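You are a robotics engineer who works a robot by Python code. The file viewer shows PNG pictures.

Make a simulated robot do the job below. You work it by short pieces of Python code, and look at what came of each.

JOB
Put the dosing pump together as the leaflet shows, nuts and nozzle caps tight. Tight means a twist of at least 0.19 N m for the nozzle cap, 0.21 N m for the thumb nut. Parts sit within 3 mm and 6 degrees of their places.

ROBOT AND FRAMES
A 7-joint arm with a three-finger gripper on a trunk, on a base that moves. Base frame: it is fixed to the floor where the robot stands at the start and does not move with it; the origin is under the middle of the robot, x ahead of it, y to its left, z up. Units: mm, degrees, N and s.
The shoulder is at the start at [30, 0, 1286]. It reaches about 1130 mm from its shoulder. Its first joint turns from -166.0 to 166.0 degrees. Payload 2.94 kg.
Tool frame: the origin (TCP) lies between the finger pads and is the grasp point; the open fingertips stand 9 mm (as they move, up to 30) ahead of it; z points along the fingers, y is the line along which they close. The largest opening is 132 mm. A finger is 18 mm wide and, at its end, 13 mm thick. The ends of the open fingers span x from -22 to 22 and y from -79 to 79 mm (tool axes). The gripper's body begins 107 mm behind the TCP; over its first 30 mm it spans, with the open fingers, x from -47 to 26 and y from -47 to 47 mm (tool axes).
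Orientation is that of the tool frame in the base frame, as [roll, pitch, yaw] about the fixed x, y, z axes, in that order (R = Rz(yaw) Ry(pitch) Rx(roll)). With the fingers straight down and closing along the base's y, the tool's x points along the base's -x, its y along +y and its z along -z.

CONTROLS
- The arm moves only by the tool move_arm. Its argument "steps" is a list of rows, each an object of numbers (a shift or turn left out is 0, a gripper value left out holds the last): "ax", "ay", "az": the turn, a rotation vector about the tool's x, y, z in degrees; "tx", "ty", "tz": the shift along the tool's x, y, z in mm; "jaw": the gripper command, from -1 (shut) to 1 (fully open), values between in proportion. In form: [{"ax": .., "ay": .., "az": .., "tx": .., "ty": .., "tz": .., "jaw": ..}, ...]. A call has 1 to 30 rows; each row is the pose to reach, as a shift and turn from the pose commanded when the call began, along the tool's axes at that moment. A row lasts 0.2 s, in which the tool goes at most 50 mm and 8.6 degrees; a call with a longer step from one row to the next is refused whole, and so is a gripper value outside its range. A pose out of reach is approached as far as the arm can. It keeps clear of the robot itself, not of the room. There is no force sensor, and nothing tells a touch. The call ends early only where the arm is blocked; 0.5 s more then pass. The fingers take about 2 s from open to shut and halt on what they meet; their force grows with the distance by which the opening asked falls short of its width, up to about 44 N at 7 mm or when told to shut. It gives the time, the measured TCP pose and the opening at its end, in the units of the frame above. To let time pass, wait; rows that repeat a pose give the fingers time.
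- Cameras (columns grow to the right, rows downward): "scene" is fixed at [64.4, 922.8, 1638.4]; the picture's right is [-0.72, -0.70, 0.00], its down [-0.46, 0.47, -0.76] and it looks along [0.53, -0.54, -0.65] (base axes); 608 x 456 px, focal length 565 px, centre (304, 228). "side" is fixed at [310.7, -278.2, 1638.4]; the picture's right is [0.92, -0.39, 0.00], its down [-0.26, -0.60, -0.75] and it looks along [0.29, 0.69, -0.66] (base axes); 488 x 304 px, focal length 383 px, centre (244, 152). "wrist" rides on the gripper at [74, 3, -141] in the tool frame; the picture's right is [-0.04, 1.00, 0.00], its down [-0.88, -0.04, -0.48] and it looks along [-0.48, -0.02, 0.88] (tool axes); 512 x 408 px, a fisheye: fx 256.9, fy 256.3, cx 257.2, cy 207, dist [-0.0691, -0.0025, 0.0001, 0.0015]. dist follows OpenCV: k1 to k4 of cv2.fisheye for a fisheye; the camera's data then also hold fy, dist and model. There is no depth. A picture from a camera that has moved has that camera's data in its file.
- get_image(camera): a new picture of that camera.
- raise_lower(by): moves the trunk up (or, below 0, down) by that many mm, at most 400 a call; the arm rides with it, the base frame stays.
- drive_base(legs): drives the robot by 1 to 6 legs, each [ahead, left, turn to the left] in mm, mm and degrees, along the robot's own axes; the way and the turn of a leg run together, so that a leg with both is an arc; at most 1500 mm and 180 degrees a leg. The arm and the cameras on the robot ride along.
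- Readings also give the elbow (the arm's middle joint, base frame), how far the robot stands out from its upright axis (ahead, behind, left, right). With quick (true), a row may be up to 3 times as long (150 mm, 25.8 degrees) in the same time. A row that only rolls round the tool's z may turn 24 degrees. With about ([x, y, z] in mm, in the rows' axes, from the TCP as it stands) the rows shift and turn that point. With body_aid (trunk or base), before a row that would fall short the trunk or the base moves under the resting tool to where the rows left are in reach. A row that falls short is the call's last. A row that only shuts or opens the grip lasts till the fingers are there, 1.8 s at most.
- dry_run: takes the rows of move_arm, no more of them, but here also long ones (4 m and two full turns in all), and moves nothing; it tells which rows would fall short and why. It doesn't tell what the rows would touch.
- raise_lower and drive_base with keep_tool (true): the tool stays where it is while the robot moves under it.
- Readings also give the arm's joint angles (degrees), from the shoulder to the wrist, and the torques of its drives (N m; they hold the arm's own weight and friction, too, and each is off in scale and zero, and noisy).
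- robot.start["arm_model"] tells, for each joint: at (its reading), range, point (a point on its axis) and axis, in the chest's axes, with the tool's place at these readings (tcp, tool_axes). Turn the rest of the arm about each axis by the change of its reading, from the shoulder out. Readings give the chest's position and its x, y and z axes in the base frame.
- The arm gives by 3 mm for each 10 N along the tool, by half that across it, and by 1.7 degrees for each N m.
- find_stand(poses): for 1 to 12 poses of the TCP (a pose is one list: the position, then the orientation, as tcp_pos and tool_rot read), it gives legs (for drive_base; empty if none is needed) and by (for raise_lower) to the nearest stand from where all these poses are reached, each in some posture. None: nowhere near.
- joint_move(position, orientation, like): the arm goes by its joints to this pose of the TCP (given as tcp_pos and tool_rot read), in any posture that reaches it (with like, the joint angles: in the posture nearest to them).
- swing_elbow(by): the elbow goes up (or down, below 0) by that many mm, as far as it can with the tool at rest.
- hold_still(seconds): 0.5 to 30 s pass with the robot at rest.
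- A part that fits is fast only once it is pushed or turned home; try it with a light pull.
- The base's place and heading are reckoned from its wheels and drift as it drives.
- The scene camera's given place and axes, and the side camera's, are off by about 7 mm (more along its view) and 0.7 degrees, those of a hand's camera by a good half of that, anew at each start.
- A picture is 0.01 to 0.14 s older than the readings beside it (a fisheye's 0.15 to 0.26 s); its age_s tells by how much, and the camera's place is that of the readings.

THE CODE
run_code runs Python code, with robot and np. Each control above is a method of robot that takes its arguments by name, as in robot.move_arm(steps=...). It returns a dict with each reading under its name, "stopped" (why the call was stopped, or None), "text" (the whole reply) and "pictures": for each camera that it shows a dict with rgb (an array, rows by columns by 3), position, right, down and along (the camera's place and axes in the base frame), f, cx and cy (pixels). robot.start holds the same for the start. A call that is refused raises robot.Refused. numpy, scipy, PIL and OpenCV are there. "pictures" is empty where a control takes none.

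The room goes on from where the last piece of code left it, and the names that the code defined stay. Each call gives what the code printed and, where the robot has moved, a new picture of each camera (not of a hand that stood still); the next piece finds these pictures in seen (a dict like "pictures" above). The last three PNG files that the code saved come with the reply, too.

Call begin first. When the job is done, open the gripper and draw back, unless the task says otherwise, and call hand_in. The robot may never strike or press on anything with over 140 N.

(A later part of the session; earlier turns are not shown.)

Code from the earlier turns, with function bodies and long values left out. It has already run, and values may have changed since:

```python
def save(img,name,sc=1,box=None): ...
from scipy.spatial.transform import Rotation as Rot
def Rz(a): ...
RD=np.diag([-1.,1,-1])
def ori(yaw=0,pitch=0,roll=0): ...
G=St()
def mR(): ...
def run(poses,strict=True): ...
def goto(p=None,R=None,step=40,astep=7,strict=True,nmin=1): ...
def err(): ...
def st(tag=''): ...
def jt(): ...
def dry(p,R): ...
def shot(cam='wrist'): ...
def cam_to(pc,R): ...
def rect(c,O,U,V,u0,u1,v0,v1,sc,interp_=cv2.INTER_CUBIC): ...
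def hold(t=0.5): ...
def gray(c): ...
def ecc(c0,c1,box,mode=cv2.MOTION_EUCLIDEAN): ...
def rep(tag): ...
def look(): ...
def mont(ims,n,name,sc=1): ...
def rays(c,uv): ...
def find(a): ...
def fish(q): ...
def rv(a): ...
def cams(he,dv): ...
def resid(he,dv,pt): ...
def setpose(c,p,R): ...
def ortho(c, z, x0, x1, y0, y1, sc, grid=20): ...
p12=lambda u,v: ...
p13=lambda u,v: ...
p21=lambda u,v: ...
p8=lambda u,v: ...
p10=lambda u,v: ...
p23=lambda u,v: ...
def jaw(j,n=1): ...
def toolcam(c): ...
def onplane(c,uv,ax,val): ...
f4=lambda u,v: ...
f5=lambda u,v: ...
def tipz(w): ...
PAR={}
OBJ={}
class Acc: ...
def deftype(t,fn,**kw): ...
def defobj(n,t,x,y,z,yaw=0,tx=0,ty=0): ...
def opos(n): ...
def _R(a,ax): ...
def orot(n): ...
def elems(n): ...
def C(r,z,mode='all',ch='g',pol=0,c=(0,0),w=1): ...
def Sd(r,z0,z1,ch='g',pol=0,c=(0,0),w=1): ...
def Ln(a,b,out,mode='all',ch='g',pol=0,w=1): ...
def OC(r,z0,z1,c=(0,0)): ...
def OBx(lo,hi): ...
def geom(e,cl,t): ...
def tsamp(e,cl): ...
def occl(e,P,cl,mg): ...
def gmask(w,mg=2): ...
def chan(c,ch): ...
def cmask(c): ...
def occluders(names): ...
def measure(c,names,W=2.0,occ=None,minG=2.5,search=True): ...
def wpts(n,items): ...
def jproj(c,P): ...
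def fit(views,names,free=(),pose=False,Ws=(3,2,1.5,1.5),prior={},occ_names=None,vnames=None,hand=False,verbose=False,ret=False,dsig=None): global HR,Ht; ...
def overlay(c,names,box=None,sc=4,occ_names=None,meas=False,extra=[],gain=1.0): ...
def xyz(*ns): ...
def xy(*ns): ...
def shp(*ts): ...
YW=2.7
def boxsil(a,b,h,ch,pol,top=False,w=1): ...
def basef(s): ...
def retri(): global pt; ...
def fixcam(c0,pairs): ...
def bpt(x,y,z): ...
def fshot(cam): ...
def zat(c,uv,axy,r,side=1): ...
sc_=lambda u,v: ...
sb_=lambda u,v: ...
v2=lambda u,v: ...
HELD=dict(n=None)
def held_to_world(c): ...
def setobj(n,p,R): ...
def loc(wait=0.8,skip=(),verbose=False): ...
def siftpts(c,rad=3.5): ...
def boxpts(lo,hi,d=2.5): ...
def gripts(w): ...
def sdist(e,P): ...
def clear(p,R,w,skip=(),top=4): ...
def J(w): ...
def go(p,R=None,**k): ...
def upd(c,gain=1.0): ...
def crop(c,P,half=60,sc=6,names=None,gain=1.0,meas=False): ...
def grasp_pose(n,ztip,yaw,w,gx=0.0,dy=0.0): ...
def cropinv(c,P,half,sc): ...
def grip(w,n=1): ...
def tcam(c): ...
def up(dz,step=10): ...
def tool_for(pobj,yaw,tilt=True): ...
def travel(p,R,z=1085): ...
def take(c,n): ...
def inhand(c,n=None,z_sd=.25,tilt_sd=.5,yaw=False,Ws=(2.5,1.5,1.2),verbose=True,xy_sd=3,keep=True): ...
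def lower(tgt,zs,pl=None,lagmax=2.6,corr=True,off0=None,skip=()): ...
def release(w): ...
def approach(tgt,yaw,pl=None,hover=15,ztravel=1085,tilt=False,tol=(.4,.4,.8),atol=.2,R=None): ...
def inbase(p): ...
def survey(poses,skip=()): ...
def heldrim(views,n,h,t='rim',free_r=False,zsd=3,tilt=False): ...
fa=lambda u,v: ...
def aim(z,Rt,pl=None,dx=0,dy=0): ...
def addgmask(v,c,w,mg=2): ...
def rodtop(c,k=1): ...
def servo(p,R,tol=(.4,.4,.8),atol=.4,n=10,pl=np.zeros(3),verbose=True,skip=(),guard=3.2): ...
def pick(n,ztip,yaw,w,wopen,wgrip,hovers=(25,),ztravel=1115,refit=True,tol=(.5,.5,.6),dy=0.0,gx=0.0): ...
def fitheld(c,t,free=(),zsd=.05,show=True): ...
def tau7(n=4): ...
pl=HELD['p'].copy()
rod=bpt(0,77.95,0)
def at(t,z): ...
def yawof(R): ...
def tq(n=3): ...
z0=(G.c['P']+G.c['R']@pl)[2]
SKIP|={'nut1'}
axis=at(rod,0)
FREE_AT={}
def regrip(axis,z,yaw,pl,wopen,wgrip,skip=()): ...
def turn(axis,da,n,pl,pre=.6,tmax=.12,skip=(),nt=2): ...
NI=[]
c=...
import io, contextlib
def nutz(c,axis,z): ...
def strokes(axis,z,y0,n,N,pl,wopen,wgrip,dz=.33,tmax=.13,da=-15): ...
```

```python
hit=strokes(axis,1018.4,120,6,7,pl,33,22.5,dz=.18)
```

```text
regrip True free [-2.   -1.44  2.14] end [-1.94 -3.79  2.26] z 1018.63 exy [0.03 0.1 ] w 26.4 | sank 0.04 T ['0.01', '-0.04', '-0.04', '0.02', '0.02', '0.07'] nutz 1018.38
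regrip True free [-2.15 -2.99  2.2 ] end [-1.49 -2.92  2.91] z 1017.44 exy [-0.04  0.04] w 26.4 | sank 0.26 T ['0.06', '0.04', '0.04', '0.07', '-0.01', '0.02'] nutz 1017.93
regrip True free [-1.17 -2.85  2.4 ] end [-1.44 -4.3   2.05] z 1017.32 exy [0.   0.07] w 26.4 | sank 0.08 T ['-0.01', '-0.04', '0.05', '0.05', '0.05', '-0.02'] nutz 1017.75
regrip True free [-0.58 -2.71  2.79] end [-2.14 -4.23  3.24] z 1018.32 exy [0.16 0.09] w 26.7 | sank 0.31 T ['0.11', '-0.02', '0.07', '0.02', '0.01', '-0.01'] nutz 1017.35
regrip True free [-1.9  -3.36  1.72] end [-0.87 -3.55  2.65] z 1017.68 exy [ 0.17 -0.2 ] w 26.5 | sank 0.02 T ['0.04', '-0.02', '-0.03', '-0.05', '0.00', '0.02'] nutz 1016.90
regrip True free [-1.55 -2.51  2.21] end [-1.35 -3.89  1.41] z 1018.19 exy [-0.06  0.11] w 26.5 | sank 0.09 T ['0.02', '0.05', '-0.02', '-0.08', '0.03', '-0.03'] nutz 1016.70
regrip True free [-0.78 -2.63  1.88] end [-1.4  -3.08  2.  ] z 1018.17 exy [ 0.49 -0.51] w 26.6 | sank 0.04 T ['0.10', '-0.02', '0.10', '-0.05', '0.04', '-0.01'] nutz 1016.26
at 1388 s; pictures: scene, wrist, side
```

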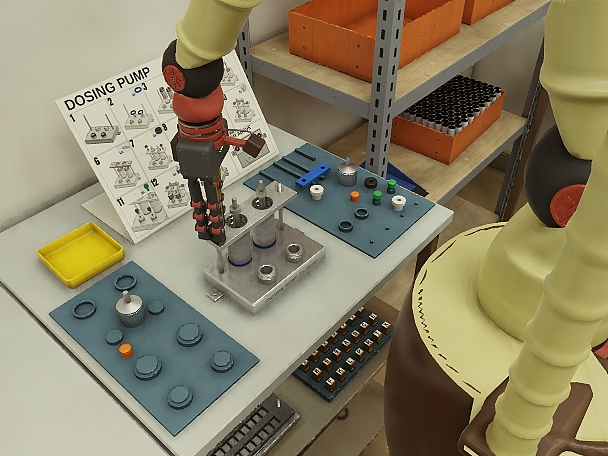

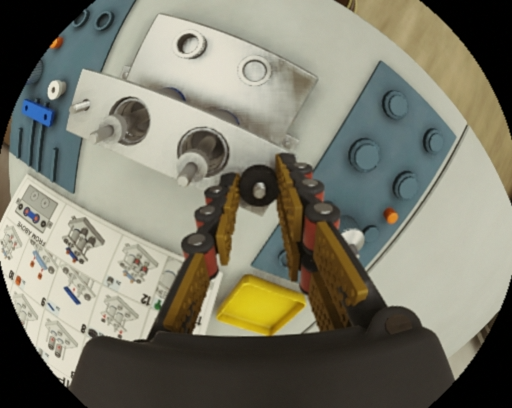

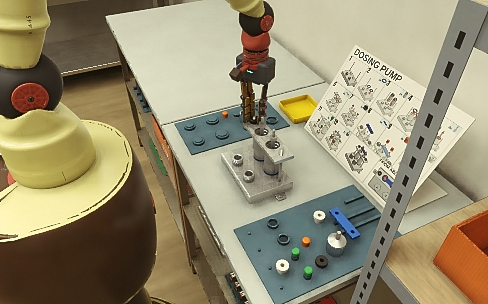

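```python
jaw(J(33)); up(15,5); up(60,20); setobj('nut1',at(rod,1016),np.eye(3)); go([675,435,1115]); jaw(J(100))
B6=survey([((700,435,1105),45),((735,435,1105),0),((700,435,1105),-45)],skip=['plate'])
s_=fshot('scene'); d_=fshot('side'); old=dict(PAR)
fit(B6+[s_,d_],['plate'],xyz('plate')+['plate:tx','plate:ty','plate:yaw'],occ_names=list(OBJ),verbose=1,Ws=(2,1.5,1.2))
OBJ['nut1']='nutO2'; deftype('nutO2',lambda s:[C(13.9,0,'far','g',-1),C(13.9,-9.7,'near','g',-1),Sd(13.9,-9,-1,'g',-1),OC(13.9,-10,0),OC(9,-15,-10)])
fit(B6+[s_,d_],['nut1'],xyz('nut1'),occ_names=list(OBJ),verbose=1,Ws=(2,1.5,1.2)); print(inbase(opos('nut1')))
save(np.hstack([crop(s_,opos('plate')-[0,0,0],52,9,['plate','nut1'],gain=1.3),crop(d_,opos('plate'),39,12,['plate','nut1'],gain=1.3)]),'a.png')
```

```text
plate   x=672.61(0.04) y=435.74(0.04) z=1002.69(0.13) tx=-1.21(0.18) ty=-0.30(0.46) yaw=2.71(0.06) n 1028 mad 0.19 
nut1    x=669.91(0.07) y=513.66(0.09) z=1016.10(0.26) n 234 mad 0.14 
[  0.22  78.09 105.09]
at 1401 s; pictures: scene, wrist, side, a.png
```

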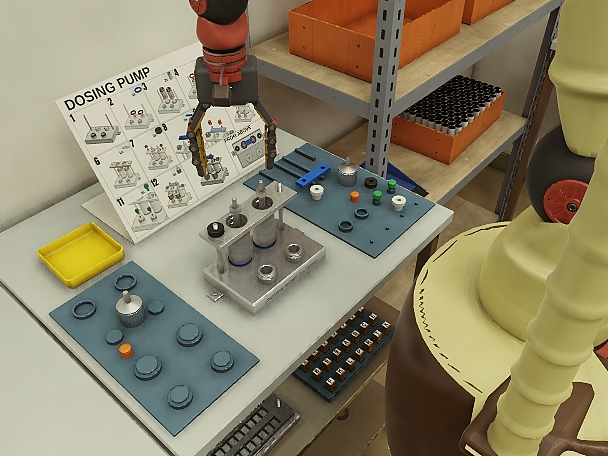

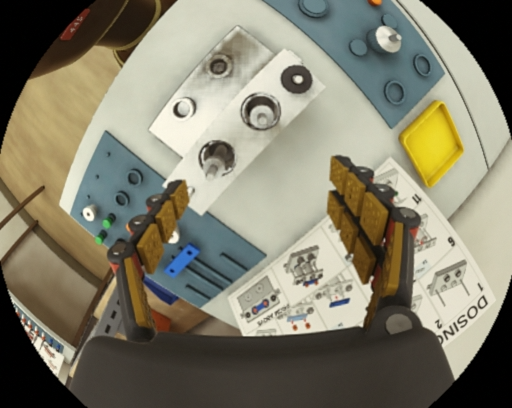

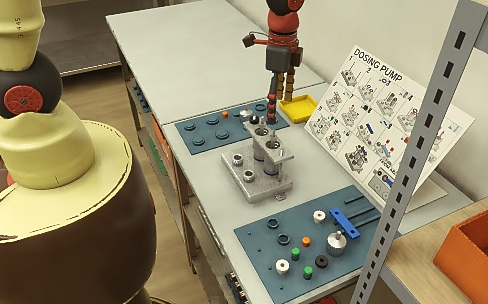

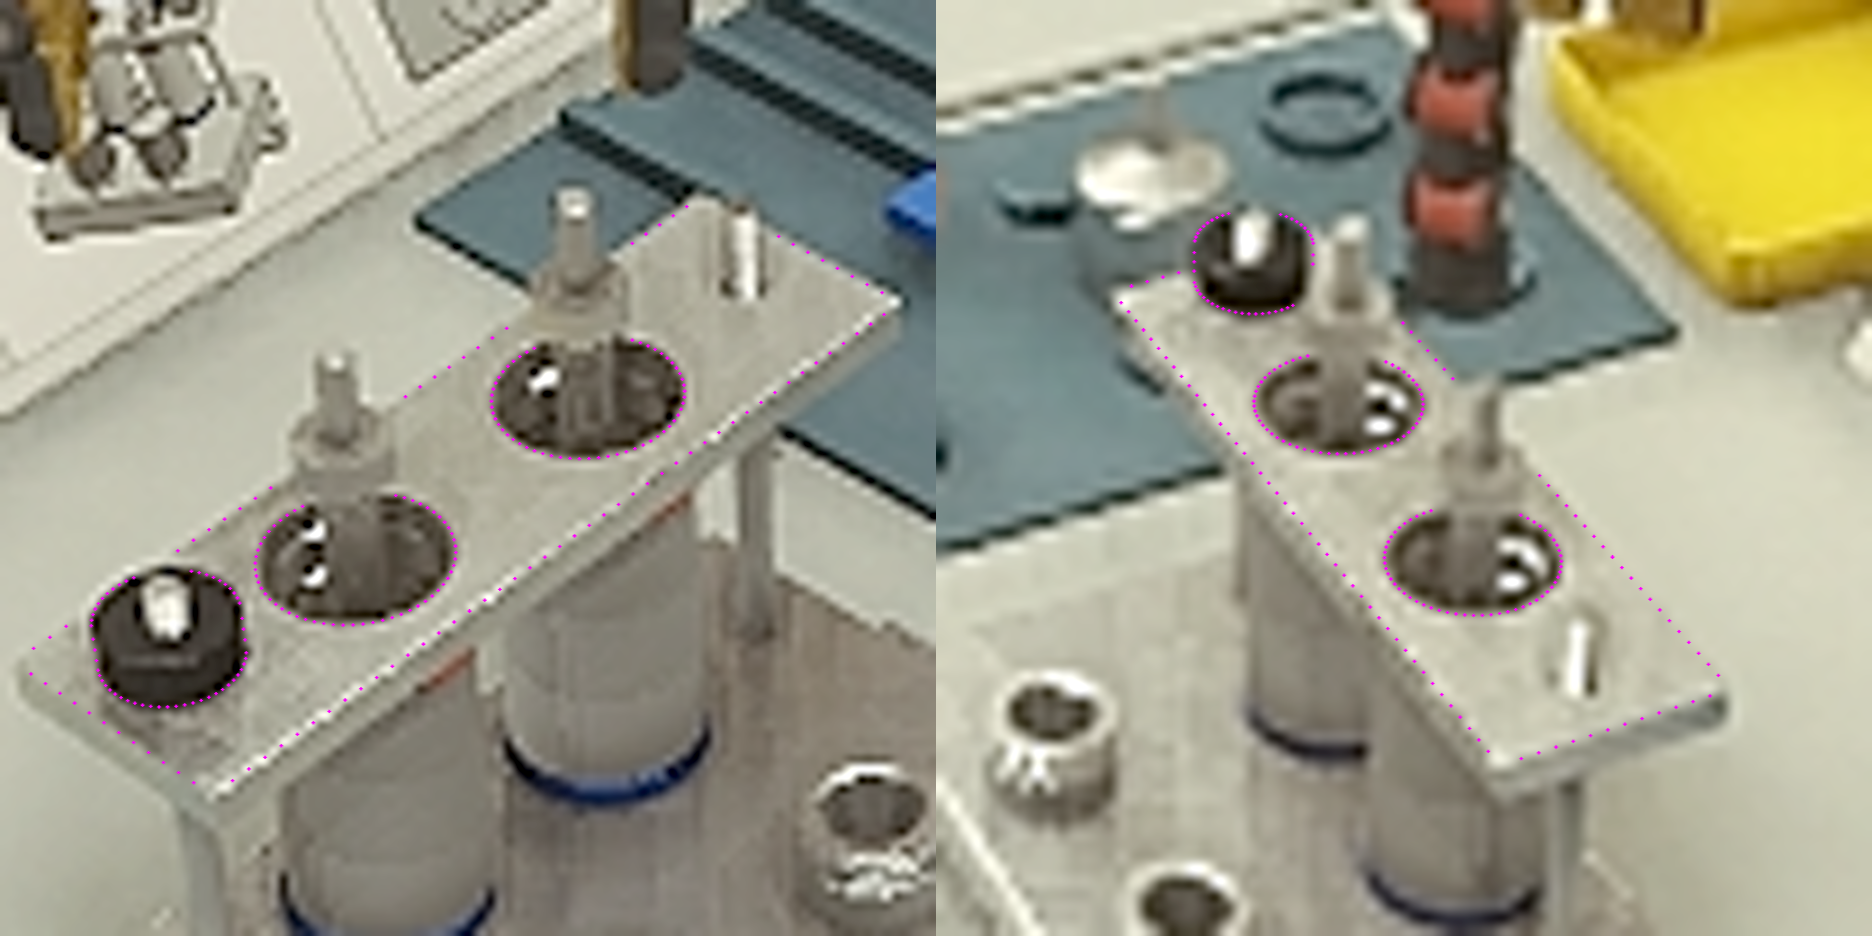

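```python
PLT={k:PAR['plate:'+k] for k in('x','y','z','tx','ty','yaw')}; SKIP|={'plate'}; plN=pl.copy(); axL=at(rod,0)
def goto_nut(axis,z,yaw,pl,wopen,ztravel=1115,hover=30,skip=()):
    R1=ori(YW+yaw); p=at(axis,z)-R1@pl; cl=clear(p,R1,wopen,skip=skip); print('clear',cl); assert cl[0][0]>1
    c0=G.p+G.off; go([c0[0],c0[1],max(ztravel,c0[2])]); jaw(J(wopen)); go([p[0],p[1],ztravel],R1); upd(loc())
    go(p+[0,0,hover],R1,step=15); servo(at(axis,z+hover),R1,pl=pl,tol=(.8,.8,1.5),verbose=False)
    go(p+[0,0,4],R1,step=6); servo(at(axis,z+4),R1,pl=pl,tol=(.6,.6,1),verbose=False); go(p,R1,step=4)
def leave(w=33,dz=70): jaw(J(w)); up(15,5); up(dz-15,20)
def platecheck(views=None):
    s_=fshot('scene'); d_=fshot('side'); c=G.c; addgmask(s_,c,c['w'],3); addgmask(d_,c,c['w'],3)
    fit((views or [c])+[s_,d_],['plate'],xyz('plate')+['plate:tx','plate:ty','plate:yaw'],occ_names=list(OBJ),verbose=1,Ws=(2.5,1.5,1.2)); return s_,d_
goto_nut(axL,1018,30,plN,33,skip=['nut1','plate'])
for k in range(2):
    regrip(axL,1018,30,plN,33,22.5); turn(axL,30,3,plN,pre=0,tmax=.3); platecheck()
leave()
```

```text
clear [(4.9, 'pis1'), (8.2, 'bar2'), (12.8, 'base'), (15.7, 'red1')]
regrip True free [-0.41 -3.76  1.8 ] end [-0.76 -4.06  1.88] z 1018.20 exy [ 0.2  -0.17] w 26.5
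  yaw 60.0 z 1018.27 exy [-0.09 -0.05] dev [-0.17  0.02  0.09] az -0.22 T 0.05 tau [-1.34, -30.42, -19.93, -7.63] w 26.5
  yaw 90.3 z 1018.37 exy [-0.44 -0.18] dev [-0.5  -0.15  0.1 ] az 0.07 T 0.03 tau [-0.08, -29.94, -19.8, -8.86] w 26.5
  yaw 120.1 z 1018.22 exy [0.06 0.03] dev [-0.04  0.13 -0.15] az -0.06 T -0.01 tau [-1.8, -29.71, -18.65, -7.99] w 26.5
plate   x=673.11(0.06) y=435.60(0.08) z=1002.05(0.19) tx=-0.84(0.22) ty=0.43(0.62) yaw=1.94(0.11) n 464 mad 0.18 
regrip True free [-1.17 -3.07  1.59] end [-1.57 -2.36  1.27] z 1018.31 exy [-0.27 -0.32] w 26.5
  yaw 59.8 z 1018.45 exy [-0.22 -0.51] dev [-0.23 -0.53  0.14] az -0.30 T -0.05 tau [2.34, -30.25, -19.44, -8.15] w 26.5
  yaw 89.9 z 1018.49 exy [-0.36 -0.61] dev [-0.39 -0.64  0.04] az -0.19 T -0.08 tau [2.02, -30.92, -19.76, -8.45] w 26.5
  yaw 119.9 z 1018.36 exy [ 0.34 -0.6 ] dev [ 0.31 -0.59 -0.12] az -0.16 T 0.03 tau [0.4, -30.87, -19.1, -7.6] w 26.5
plate   x=673.19(0.06) y=435.23(0.07) z=1001.63(0.19) tx=-0.31(0.22) ty=0.60(0.62) yaw=1.86(0.10) n 465 mad 0.19
at 1457 s; pictures: scene, wrist, side
```

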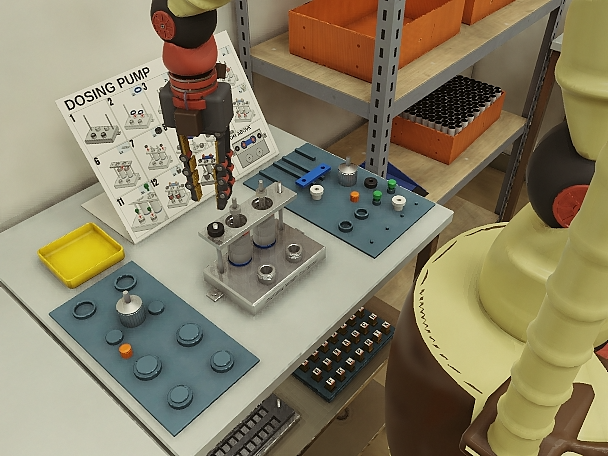

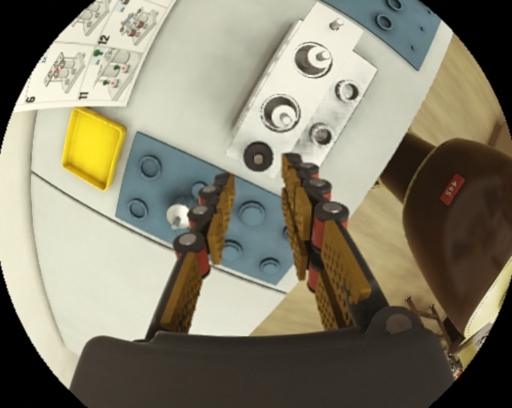

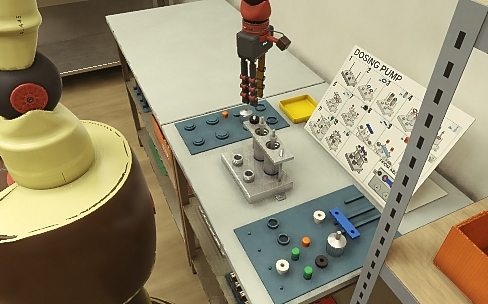

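```python
def platesurvey():
    c0=G.p+G.off; go([c0[0],c0[1],1115]); go([675,435,1115]); jaw(J(100))
    B=survey([((700,435,1105),45),((735,435,1105),0),((700,435,1105),-45)],skip=['plate','nut1','nut2']); s_,d_=platecheck(B)
    nn=[n for n in('nut1','nut2') if OBJ[n]=='nutO2']; fit(B+[s_,d_],nn,xyz(*nn),occ_names=list(OBJ),Ws=(2,1.5,1.2)); print(inbase(opos('plate')),[inbase(opos(n)) for n in nn]); return B,s_,d_
B6,s_,d_=platesurvey()
c=pick('nut2',888.5,35,26.5,35,21,hovers=(45,18,7),ztravel=1115,refit=False)
a_=crop(c,opos('nut2'),35,9,['nut2'],gain=2)
up(10,3); up(60,15); up(120,30); go([700,300,1115],ori(YW+60)); go([790,420,1115],ori(YW+90)); go([790,420,1020]); c=loc(verbose=True)
pl=fitheld(c,'nutH'); HELD['p']=pl.copy(); HELD['R']=RD.T.copy(); save(np.hstack([a_,G.ov]),'a.png')
```

```text
plate   x=673.17(0.04) y=435.79(0.04) z=1001.95(0.13) tx=-0.26(0.17) ty=-0.20(0.44) yaw=2.03(0.06) n 1022 mad 0.18 
[-0.09  0.15 90.94] [array([  0.2 ,  78.14, 105.77])]
clear [(2.7, 'mats'), (12.4, 'gr1'), (12.6, 'orR'), (13.9, 'gr2')]
servo 2 ok e [ 0.29 -0.15 -0.79] a [-0.27 -0.08  0.24] off [-2.39 -4.82  1.75] sd [0.08 0.06 0.1 ]
servo 3 ok e [ 0.46 -0.48  0.53] a [-0.18  0.16  0.25] off [-1.91 -4.77  1.79] sd [0.06 0.05 0.09]
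servo 3 ok e [-0.1   0.05  0.12] a [-0.04  0.21  0.19] off [-1.78 -4.58  1.24] sd [0.06 0.05 0.08]
servo 2 ok e [-0.21  0.29 -0.37] a [0.07 0.37 0.2 ] off [-2.86 -4.36  1.55] sd [0.05 0.05 0.08]
expected [-0.    0.58 16.16] w 26.4
loc [ 791.51  417.65 1022.9 ] cmd-off [-1.36 -6.71  4.45] read-off [ 1.01 -0.95 -1.4 ] ang [-0.02 -0.19 -0.26] sd [0.09 0.09 0.08] pts 213
_h      x=0.42(0.05) y=1.46(0.08) z=-16.16(0.05) n 51 mad 0.12 [0:18 -0.16 0.16] [1:20 -0.01 0.11] [2:6 +0.07 0.18] [3:7 +0.08 0.10]
held [-0.42  1.46 16.16]
at 1506 s; pictures: scene, wrist, side, a.png
```

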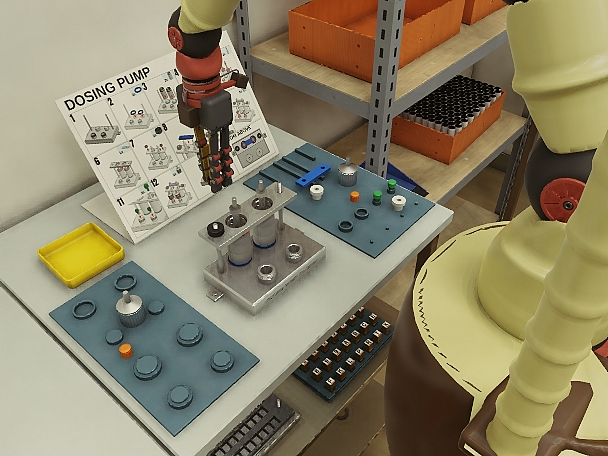

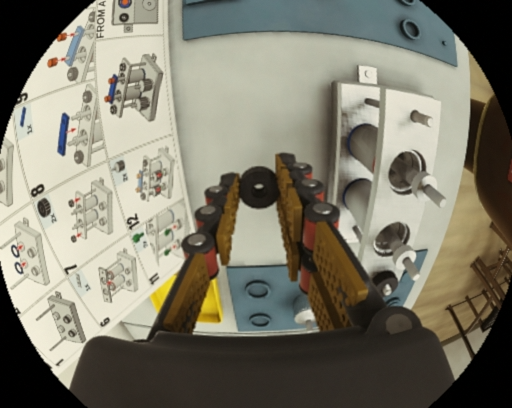

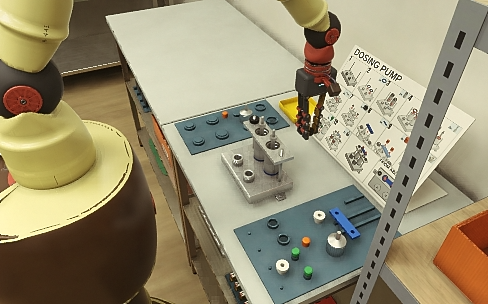

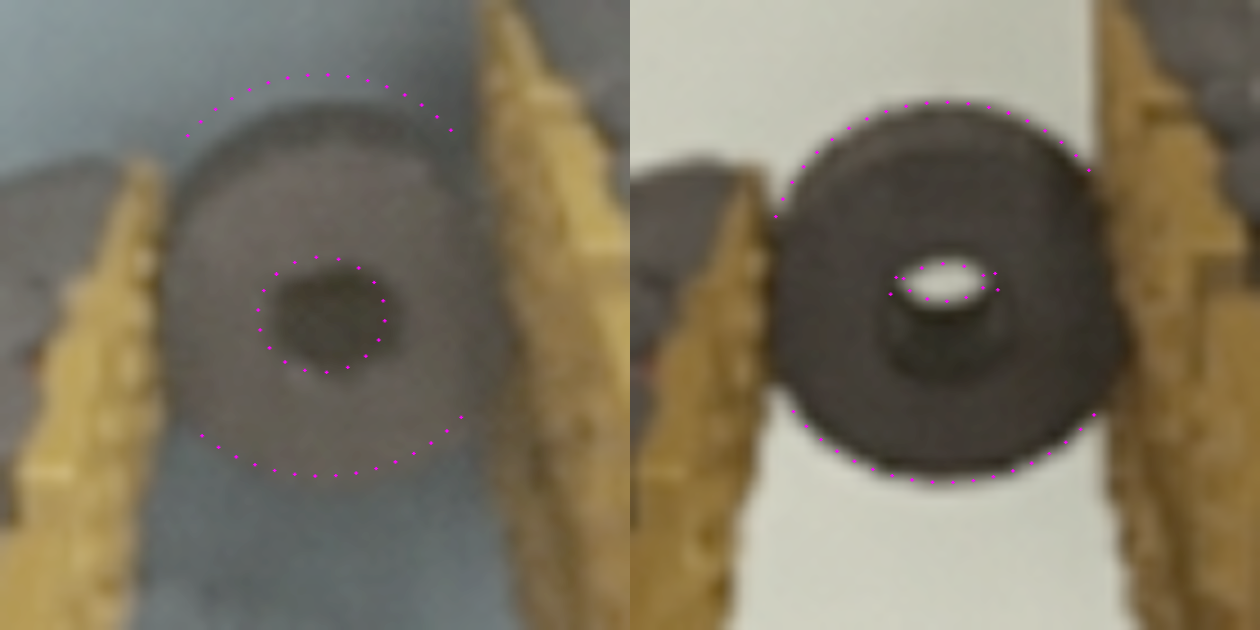

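```python
upd(c); rodR=bpt(0,-77.95,0); R1=ori(YW-60); SKIP-={'plate'}
go([790,420,1115]); go([730,380,1115],ori(YW+10)); p=at(rodR,1075)-R1@pl; go([p[0],p[1],1115],R1); upd(loc()); go(p,R1); c=servo(at(rodR,1075),R1,pl=pl,tol=(1,1,2))
print(clear(at(rodR,1016.5)-R1@pl,R1,26.4))
go(at(rodR,1043)-R1@pl,R1,step=8); c=servo(at(rodR,1043),R1,pl=pl,tol=(.3,.3,.8)); G.free=G.off.copy(); G.afree=G.aoff.copy()
ok=lower(rodR,[1040,1037.5,1035,1032,1029,1026,1023,1021,1019,1017],pl=pl,lagmax=1.8); jt()
s_=fshot('scene'); save(np.hstack([crop(G.c,at(rodR,1025),45,7,[],gain=1.5),crop(s_,at(rodR,1020),21,15,[],gain=1.4)]),'a.png')
```

```text
servo 2 ok e [0.64 0.7  0.23] a [ 0.07 -0.05  0.18] off [-4.42 -3.29  2.25] sd [0.08 0.08 0.09]
[(1.1, 'plate'), (6.5, 'bar1'), (7.7, 'pis2'), (9.5, 'base')]
servo 2 ok e [-0.05 -0.04  0.43] a [0.02 0.08 0.17] off [-3.73 -3.36  2.01] sd [0.06 0.07 0.08]
z 1040.0 -> 1040.00 lag 0.00 exy [-0.12 -0.75] offxy [-3.8  -4.06] ang [ 0.15 -0.2  -0.1 ] tau [-31.74, -21.37, -10.3] w 26.4
z 1037.5 -> 1037.25 lag -0.25 exy [-0.42  0.33] offxy [-4.1  -3.51] ang [ 0.14 -0.21 -0.1 ] tau [-30.49, -21.12, -10.52] w 26.4
z 1035.0 -> 1034.91 lag -0.09 exy [-0.01 -0.5 ] offxy [-3.98 -4.11] ang [ 0.17 -0.21 -0.1 ] tau [-31.41, -21.3, -9.76] w 26.4
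z 1032.0 -> 1032.27 lag 0.27 exy [-0.55 -0.06] offxy [-4.55 -4.01] ang [ 0.16 -0.33 -0.1 ] tau [-30.47, -19.8, -8.4] w 26.4
z 1029.0 -> 1028.85 lag -0.15 exy [-0.03  0.14] offxy [-4.39 -3.81] ang [ 0.15 -0.21 -0.11] tau [-30.9, -20.63, -10.2] w 26.4
z 1026.0 -> 1026.01 lag 0.01 exy [ 0.76 -0.67] offxy [-3.59 -4.63] ang [ 0.15 -0.16 -0.09] tau [-31.59, -22.02, -11.22] w 26.4
z 1023.0 -> 1023.69 lag 0.69 exy [-0.31  0.09] offxy [-4.14 -4.34] ang [ 0.16 -0.21 -0.09] tau [-31.53, -20.64, -10.1] w 26.4
z 1021.0 -> 1022.23 lag 1.23 exy [0.17 0.05] offxy [-3.88 -4.38] ang [ 0.17 -0.22 -0.08] tau [-30.74, -21.42, -10.41] w 25.9
z 1019.0 -> 1020.72 lag 1.72 exy [ 0.43 -0.1 ] offxy [-3.49 -4.54] ang [ 0.19 -0.17 -0.09] tau [-29.4, -20.2, -10.28] w 25.9
z 1017.0 -> 1020.63 lag 3.63 exy [ 0.43 -0.11] offxy [-3.21 -4.53] ang [ 0.15 -0.26 -0.09] tau [-26.6, -18.01, -9.44] w 25.9
contact
q [4.2, 12.6, 38.5, 96.4, 0.1, 32.5, 53.1] tau [0.59, -26.6, -18.01, -9.44, 0.28, -0.57, -0.25] trunk [-371.0, 169.0]
at 1534 s; pictures: scene, wrist, side, a.png
```

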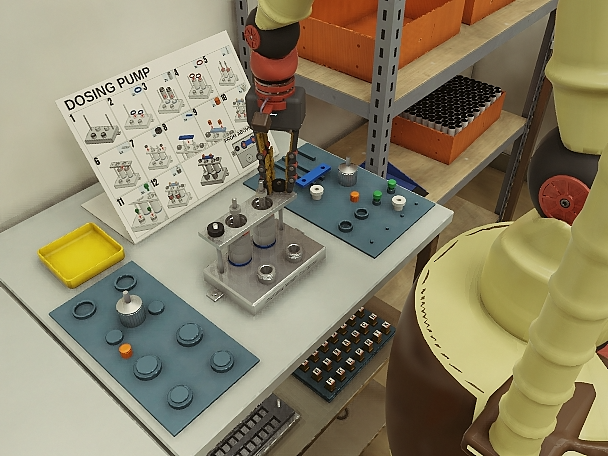

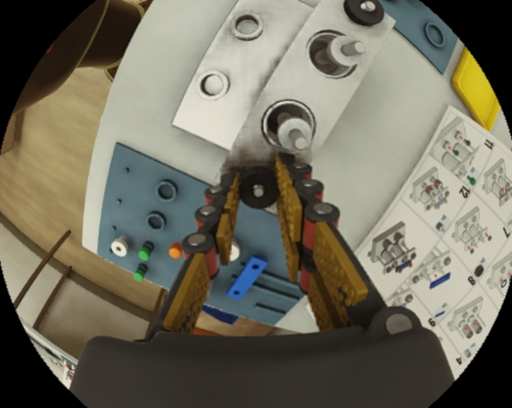

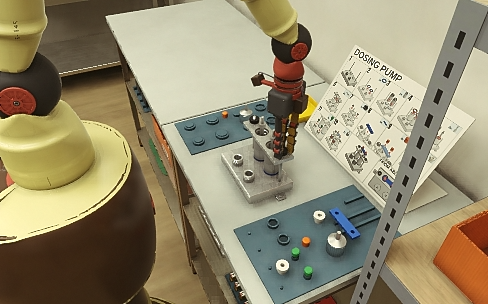

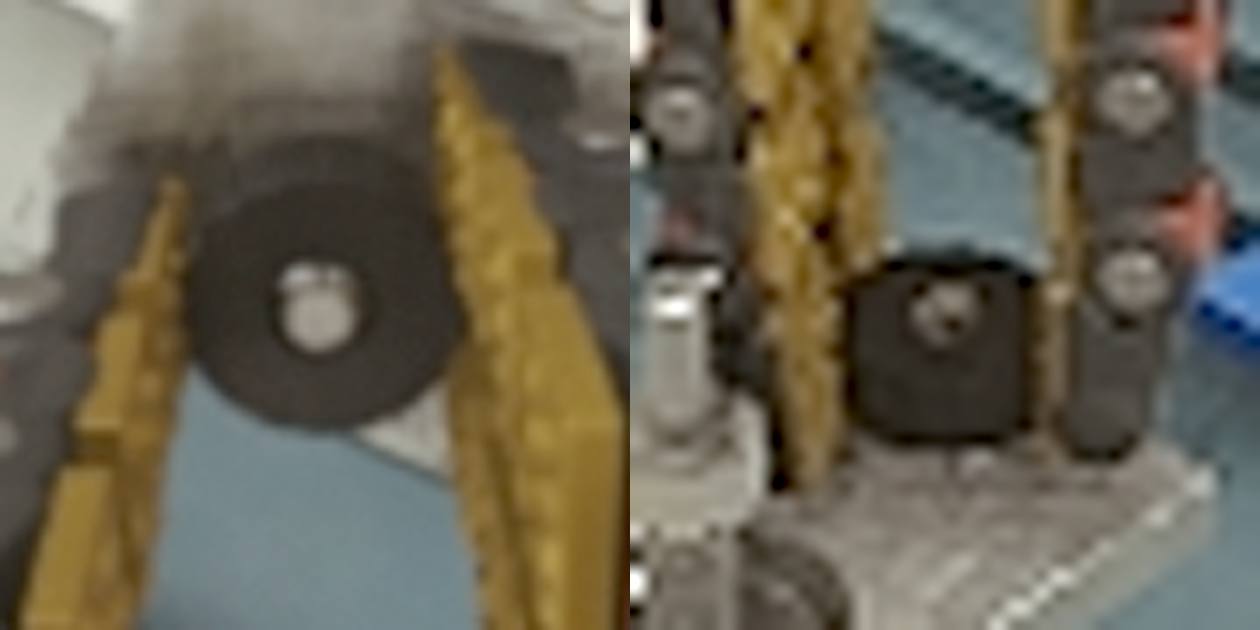

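```python
axR=at(rodR,0)+[.2,0,0]; G.free=np.array([-3.7,-4.3,2.4]); plR=pl.copy()
turn(axR,-15,6,plR,pre=1.3)
z0=(G.c['P']+G.c['R']@pl)[2]; up(4.0); c=loc(); dzp=(c['P']+c['R']@pl)[2]-z0; print('pull: dz',dzp,c['tau']); up(-2.8); c=loc()
if dzp<.6:
    held_to_world(c); HELD['n']=None; SKIP|={'nut2'}; OBJ['nut2']='nutO2'; plR=np.array([.1,1.35,16.2])
    hit=strokes(axR,1020.7,-60,3,7,plR,33,22.5,dz=.3,da=-30)
```

```text
yaw -74.8 z 1020.63 exy [-0.21 -0.48] dev [-0.22 -0.47  1.3 ] az -0.04 T 0.03 tau [-0.12, -29.0, -19.77, -9.56] w 25.9
  yaw -89.8 z 1020.46 exy [-0.4  -0.45] dev [-0.39 -0.38  1.13] az -0.03 T 0.04 tau [-0.34, -28.89, -20.53, -10.64] w 25.9
  yaw -104.9 z 1020.63 exy [-0.3  -0.25] dev [-0.24 -0.14  1.47] az -0.18 T 0.03 tau [-0.47, -28.7, -19.97, -10.12] w 25.9
  yaw -119.5 z 1020.54 exy [-0.31 -0.32] dev [-0.26 -0.2   1.21] az 0.21 T 0.05 tau [-0.08, -29.54, -19.71, -9.99] w 25.9
  yaw -135.0 z 1020.62 exy [-0.32 -0.16] dev [-0.22 -0.06  1.38] az -0.29 T 0.00 tau [-0.4, -28.99, -20.64, -12.21] w 25.9
  yaw -149.8 z 1020.61 exy [-0.46 -0.06] dev [-0.45  0.07  1.28] az -0.07 T 0.01 tau [-0.24, -30.16, -20.06, -10.45] w 25.9
pull: dz 0.0031021409373579445 [0.29, -35.28, -25.09, -12.96, 0.26, -0.42, -0.24]
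regrip True free [-2.89 -3.6   1.77] end [-3.65 -2.87  1.88] z 1020.55 exy [-0.13 -0.61] w 26.5 | sank 0.08 T ['0.02', '-0.03', '-0.01'] nutz 1021.22
regrip True free [-3.98 -4.13  1.53] end [-2.81 -2.97  2.1 ] z 1020.80 exy [-0.14 -0.46] w 26.5 | sank 0.12 T ['-0.01', '-0.01', '-0.03'] nutz 1020.68
regrip True free [-3.75 -4.44  2.22] end [-1.93 -3.08  1.25] z 1019.42 exy [-0.22 -0.42] w 26.4 | sank 0.38 T ['0.07', '0.04', '-0.02'] nutz 1020.36
regrip True free [-3.06 -4.24  2.14] end [-3.09 -2.25  2.19] z 1018.72 exy [-0.24 -0.36] w 25.7 | sank 0.25 T ['0.02', '-0.02', '0.08'] nutz 1020.24
regrip True free [-3.13 -3.38  2.88] end [-3.3  -2.14  2.42] z 1019.05 exy [-0.42 -0.11] w 26.1 | sank 0.46 T ['0.03', '0.08', '-0.02'] nutz 1020.03
regrip True free [-4.19 -3.61  1.96] end [-2.34 -2.72  1.66] z 1019.33 exy [-0.26 -0.21] w 26.4 | sank 0.00 T ['0.03', '0.04', '0.01'] nutz 1019.61
regrip True free [-4.16 -4.25  2.89] end [-3.44 -2.9   3.1 ] z 1018.80 exy [-0.43  0.01] w 26.0 | sank 0.12 T ['0.06', '0.04', '-0.02'] nutz 1019.23
at 1713 s; pictures: scene, wrist, side
```

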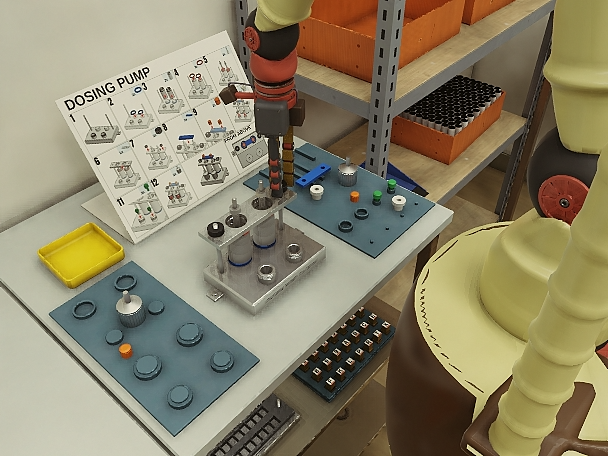

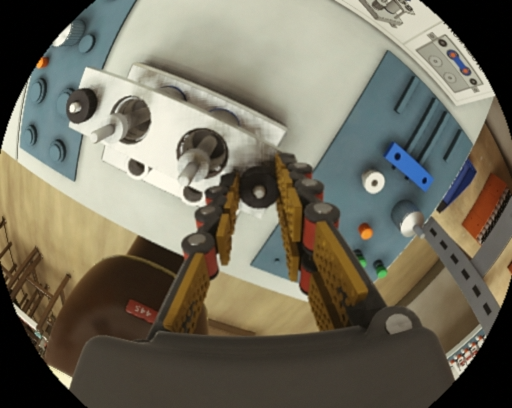

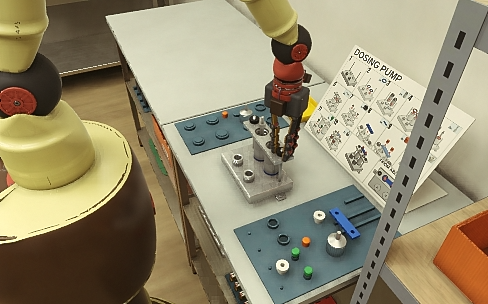

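```python
hit=strokes(axR,1018.8,-60,3,4,plR,33,22.5,dz=.2,da=-30)
if not hit: hit=strokes(axR,1018.0,-60,6,3,plR,33,22.5,dz=0,da=-15)
s_,d_=platecheck()
```

```text
regrip True free [-3.49 -4.    2.08] end [-3.06 -3.44  2.54] z 1018.74 exy [-0.23 -0.32] w 26.3 | sank 0.00 T ['-0.00', '-0.04', '0.03'] nutz 1019.17
regrip True free [-4.36 -3.21  2.07] end [-3.49 -2.48  2.26] z 1017.32 exy [-0.4   0.05] w 26.0 | sank 0.33 T ['0.02', '0.03', '0.01'] nutz 1018.67
regrip True free [-4.83 -3.97  2.83] end [-3.97 -3.17  2.05] z 1017.73 exy [-0.23 -0.47] w 26.4 | sank 0.67 T ['0.01', '-0.01', '-0.08'] nutz 1018.44
regrip True free [-3.68 -3.43  1.88] end [-3.06 -2.18  2.34] z 1017.95 exy [-0.26 -0.17] w 26.2 | sank 0.03 T ['-0.01', '0.04', '0.02'] nutz 1018.15
regrip True free [-4.85 -3.65  2.11] end [-2.81 -2.82  2.98] z 1017.39 exy [-0.35  0.03] w 26.5 | sank 0.27 T ['0.08', '0.06', '0.04', '0.01', '-0.03', '0.03'] nutz 1017.82
regrip True free [-3.44 -3.98  2.71] end [-2.63 -2.47  1.61] z 1017.96 exy [-0.44  0.26] w 26.7 | sank 0.06 T ['-0.06', '0.02', '-0.02', '0.01', '0.01', '0.00'] nutz 1017.24
regrip True free [-4.   -3.49  2.72] end [-4.46 -2.28  2.91] z 1017.44 exy [-0.03 -0.43] w 26.3 | sank 0.08 T ['0.03', '0.08', '0.02', '-0.02', '-0.08', '-0.01'] nutz 1016.87
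plate   x=673.15(0.07) y=435.44(0.06) z=1001.74(0.15) tx=-0.26(0.20) ty=0.06(0.43) yaw=2.09(0.09) n 422 mad 0.18
at 1887 s; pictures: scene, wrist, side
```

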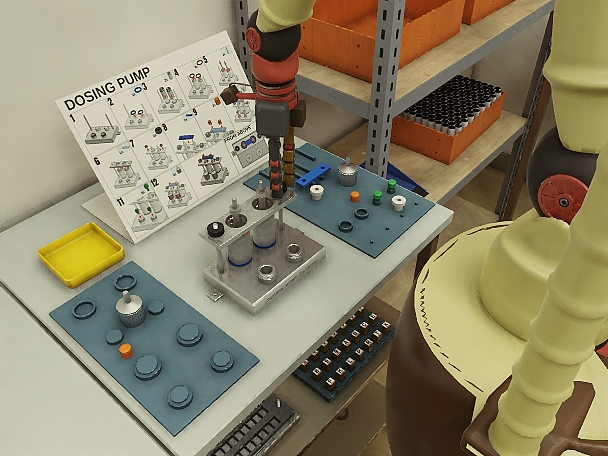

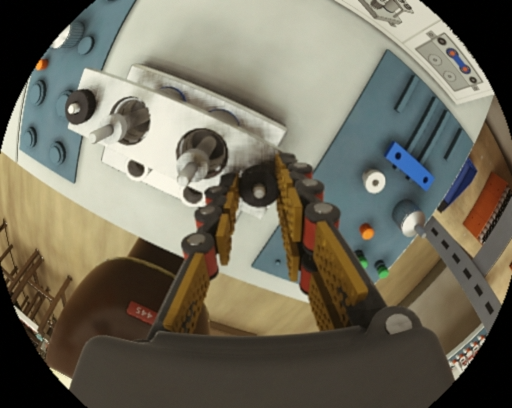

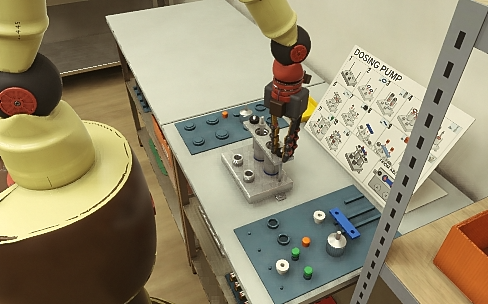

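```python
regrip(axR,1018.0,-60,plR,33,22.5); print('nutz',nutz(G.copen,axR,1016.6)); hit=turn(axR,-10,9,plR,tmax=.13,nt=3); s_,d_=platecheck()
```

```text
regrip True free [-3.38 -3.91  2.43] end [-4.05 -2.21  2.84] z 1017.25 exy [ 0.06 -0.9 ] w 26.5
nutz 1016.8838695184598
  yaw -70.2 z 1017.14 exy [-0.24 -0.84] dev [-0.26 -0.75  0.48] az -0.21 T 0.03 tau [0.03, -30.36, -19.03, -8.37] w 26.5
  yaw -80.1 z 1017.09 exy [-0.51 -0.8 ] dev [-0.5  -0.75  0.56] az -0.12 T 0.02 tau [-0.86, -30.52, -20.15, -9.01] w 26.5
  yaw -89.9 z 1016.94 exy [-0.63 -0.52] dev [-0.64 -0.45  0.45] az 0.14 T 0.03 tau [0.08, -29.93, -19.65, -8.87] w 26.5
  yaw -99.8 z 1017.20 exy [-0.74 -0.4 ] dev [-0.74 -0.29  0.86] az 0.23 T 0.07 tau [-0.33, -29.69, -19.54, -10.18] w 26.5
  yaw -110.0 z 1017.00 exy [-0.78 -0.41] dev [-0.73 -0.3   0.4 ] az 0.02 T 0.08 tau [-0.7, -31.1, -20.05, -10.24] w 26.5
  yaw -120.0 z 1016.99 exy [-0.8  -0.18] dev [-0.8  -0.06  0.58] az 0.01 T 0.02 tau [-0.25, -29.86, -19.32, -8.09] w 26.5
  yaw -130.2 z 1016.95 exy [-0.48 -0.33] dev [-0.46 -0.29  0.56] az -0.21 T 0.06 tau [-0.25, -30.11, -19.42, -8.63] w 26.5
  yaw -140.0 z 1017.04 exy [-0.68 -0.16] dev [-0.68 -0.08  0.69] az -0.00 T -0.01 tau [0.28, -29.62, -19.39, -8.5] w 26.5
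  yaw -149.9 z 1017.13 exy [-0.76  0.08] dev [-0.74  0.19  0.68] az 0.10 T 0.08 tau [0.61, -31.05, -20.02, -8.7] w 26.5
plate   x=673.48(0.06) y=435.28(0.06) z=1001.69(0.15) tx=-0.15(0.21) ty=-0.02(0.42) yaw=2.57(0.09) n 418 mad 0.18
at 1928 s; pictures: scene, wrist, side
```

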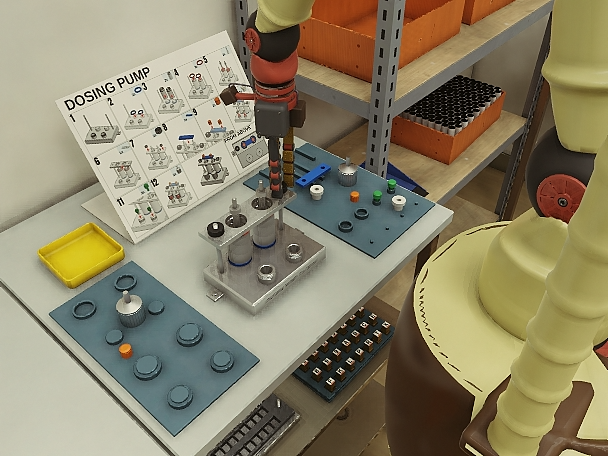

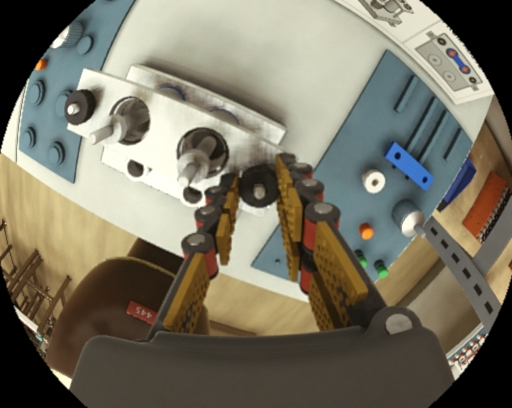

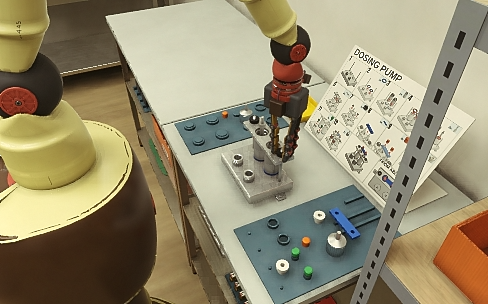

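```python
def yawto(y):
    y0=yawof(G.R); n=int(np.ceil(abs(y-y0)/60))
    for i in range(1,n+1): goto(G.p,ori(YW+y0+(y-y0)*i/n),astep=8)
setobj('nut2',at(axR,1016.3),np.eye(3))
def switch(axis,yaw,pl,n):
    leave(33,85); go([680,435,1120]); yawto(yaw); upd(loc()); goto_nut(axis,1018,yaw,pl,33,ztravel=1120,skip=[n,'plate'])
switch(axL,120,plN,'nut1')
regrip(axL,1018.0,120,plN,33,22.5); print('nutz',nutz(G.copen,axL,1016.6)); hit=turn(axL,-10,9,plN,tmax=.15,nt=3); s_,d_=platecheck()
```

```text
clear [(8.2, 'bar2'), (8.8, 'pis1'), (12.8, 'base'), (15.7, 'red1')]
regrip True free [-2.42 -3.44  1.87] end [-2.03 -4.97  2.42] z 1018.10 exy [-0.14 -0.03] w 26.5
nutz 1016.7433124887511
  yaw 110.0 z 1018.31 exy [ 0.02 -0.28] dev [-0.02 -0.28  0.82] az -0.15 T 0.07 tau [2.86, -31.79, -20.91, -10.66] w 26.5
  yaw 100.3 z 1018.36 exy [ 0.03 -0.41] dev [-0.01 -0.45  0.65] az 0.13 T 0.00 tau [1.53, -31.73, -20.58, -8.87] w 26.5
  yaw 90.3 z 1018.36 exy [ 0.01 -0.3 ] dev [-0.   -0.35  0.61] az 0.09 T -0.01 tau [2.49, -31.25, -20.37, -9.39] w 26.5
  yaw 80.1 z 1018.28 exy [-0.08 -0.53] dev [-0.1  -0.55  0.51] az -0.08 T 0.08 tau [1.71, -32.26, -21.29, -8.93] w 26.5
  yaw 70.4 z 1018.38 exy [-0.01 -0.53] dev [-0.   -0.57  0.7 ] az 0.18 T 0.01 tau [2.03, -31.39, -20.3, -9.07] w 26.5
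  yaw 60.3 z 1018.24 exy [-0.18 -0.63] dev [-0.19 -0.63  0.46] az 0.13 T 0.04 tau [1.97, -31.63, -20.07, -9.09] w 26.5
  yaw 50.4 z 1018.13 exy [-0.28 -0.72] dev [-0.31 -0.74  0.49] az 0.20 T 0.07 tau [1.88, -30.15, -19.28, -8.72] w 26.5
  yaw 40.3 z 1018.13 exy [-0.35 -0.66] dev [-0.38 -0.65  0.6 ] az 0.07 T 0.10 tau [0.67, -30.58, -21.06, -11.0] w 26.5
  yaw 30.3 z 1018.12 exy [-0.39 -0.68] dev [-0.4  -0.63  0.6 ] az 0.14 T 0.03 tau [1.21, -30.92, -21.11, -10.65] w 26.5
plate   x=673.62(0.08) y=435.35(0.07) z=1001.35(0.18) tx=0.34(0.24) ty=-0.29(0.40) yaw=2.75(0.11) n 478 mad 0.15
at 1993 s; pictures: scene, wrist, side
```

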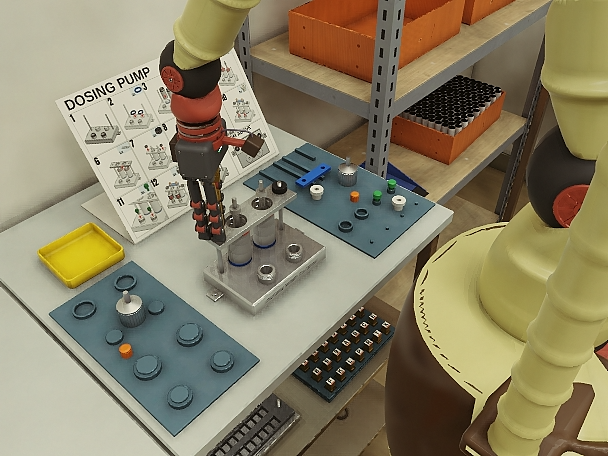

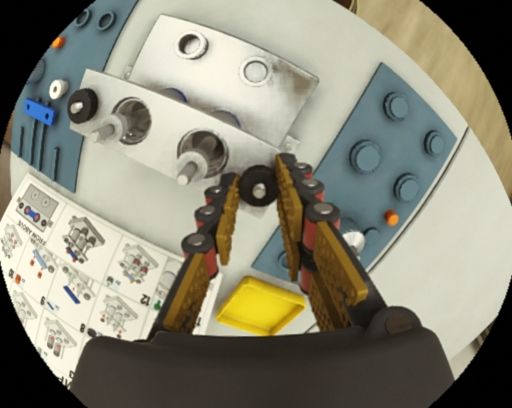

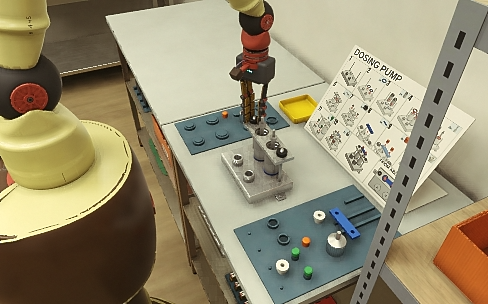

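```python
regrip(axL,1018.0,120,plN,33,21.5); print('nutz',nutz(G.copen,axL,1016.3)); hit=turn(axL,-10,9,plN,tmax=.17,nt=3); s_,d_=platecheck()
switch(axR,-60,plR,'nut2')
regrip(axR,1018.0,-60,plR,33,21.5); print('nutz',nutz(G.copen,axR,1016.3)); hit=turn(axR,-10,9,plR,tmax=.17,nt=3); s_,d_=platecheck()
```

```text
regrip True free [-1.86 -4.68  2.26] end [-2.46 -4.37  1.82] z 1017.78 exy [-0.23  0.08] w 26.9
nutz 1016.2650152569
  yaw 110.3 z 1017.94 exy [ 0.24 -0.5 ] dev [ 0.29 -0.42  0.75] az 0.13 T 0.05 tau [-0.25, -30.52, -19.94, -10.25] w 26.5
  yaw 100.4 z 1017.96 exy [ 0.23 -0.85] dev [ 0.25 -0.79  0.62] az 0.15 T 0.05 tau [0.05, -29.19, -19.67, -9.62] w 26.5
  yaw 90.4 z 1018.02 exy [ 0.16 -0.83] dev [ 0.18 -0.68  0.65] az 0.19 T 0.05 tau [-0.3, -29.63, -20.33, -10.3] w 26.5
  yaw 80.3 z 1017.93 exy [-0.03 -1.11] dev [-0.05 -1.02  0.52] az 0.13 T 0.07 tau [-1.03, -30.42, -21.19, -10.34] w 26.0
  yaw 70.2 z 1018.00 exy [-0.21 -1.13] dev [-0.17 -1.02  0.66] az -0.03 T 0.07 tau [-1.33, -30.84, -21.7, -11.52] w 26.0
  yaw 60.4 z 1017.91 exy [-0.38 -1.14] dev [-0.37 -1.04  0.51] az 0.20 T 0.06 tau [-0.33, -33.42, -22.36, -11.92] w 26.0
  yaw 50.1 z 1017.88 exy [-0.8 -1.2] dev [-0.8  -1.16  0.57] az -0.10 T 0.07 tau [-0.51, -30.39, -21.18, -10.32] w 26.0
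  yaw 40.1 z 1017.80 exy [-1.38 -1.24] dev [-1.42 -1.19  0.52] az -0.13 T 0.06 tau [-0.57, -31.01, -21.3, -9.98] w 26.0
  yaw 30.1 z 1017.60 exy [-2.17 -1.06] dev [-2.17 -1.04  0.4 ] az -0.11 T 0.09 tau [-0.1, -31.66, -22.07, -11.8] w 26.0
plate   x=673.62(0.08) y=435.44(0.07) z=1001.22(0.19) tx=0.29(0.25) ty=-0.20(0.39) yaw=2.78(0.11) n 474 mad 0.16 
clear [(7.8, 'bar1'), (8.3, 'pis2'), (12.8, 'base'), (16.2, 'red2')]
regrip True free [-2.88 -3.83  2.  ] end [-3.21 -3.51  2.34] z 1017.99 exy [-0.46  0.07] w 26.3
nutz 1016.7790790367073
  yaw -69.6 z 1017.87 exy [-0.39 -0.01] dev [-0.32  0.01  0.49] az 0.22 T 0.08 tau [0.86, -30.68, -19.37, -8.7] w 26.3
  yaw -79.7 z 1017.78 exy [-0.34 -0.14] dev [-0.26 -0.13  0.51] az 0.10 T 0.05 tau [1.07, -29.01, -18.51, -7.24] w 26.3
  yaw -89.5 z 1017.76 exy [-0.32 -0.02] dev [-0.23 -0.02  0.59] az 0.24 T 0.06 tau [2.39, -30.25, -19.14, -8.55] w 26.3
  yaw -100.0 z 1017.82 exy [-0.26  0.1 ] dev [-0.17  0.1   0.67] az -0.19 T 0.06 tau [1.88, -29.97, -18.89, -8.45] w 25.9
  yaw -109.5 z 1017.94 exy [-0.19  0.08] dev [-0.12  0.12  0.73] az 0.31 T 0.06 tau [2.21, -30.26, -19.81, -7.75] w 25.9
  yaw -119.7 z 1017.84 exy [0.02 0.08] dev [0.1 0.1 0.5] az 0.06 T 0.10 tau [2.1, -29.22, -18.82, -7.51] w 25.9
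  yaw -129.5 z 1017.82 exy [-0.24  0.17] dev [-0.22  0.15  0.58] az 0.28 T 0.11 tau [2.79, -30.92, -19.73, -8.28] w 26.5
  yaw -139.6 z 1017.87 exy [0.18 0.67] dev [0.14 0.68 0.65] az 0.19 T 0.10 tau [2.24, -29.57, -19.08, -8.21] w 26.5
  yaw -149.8 z 1017.86 exy [1.19 0.53] dev [1.15 0.62 0.58] az 0.01 T 0.09 tau [2.76, -30.12, -18.38, -6.66] w 26.1
plate   x=673.43(0.06) y=435.10(0.06) z=1001.06(0.15) tx=-0.20(0.20) ty=0.19(0.42) yaw=2.27(0.09) n 423 mad 0.17
at 2085 s; pictures: scene, wrist, side
```

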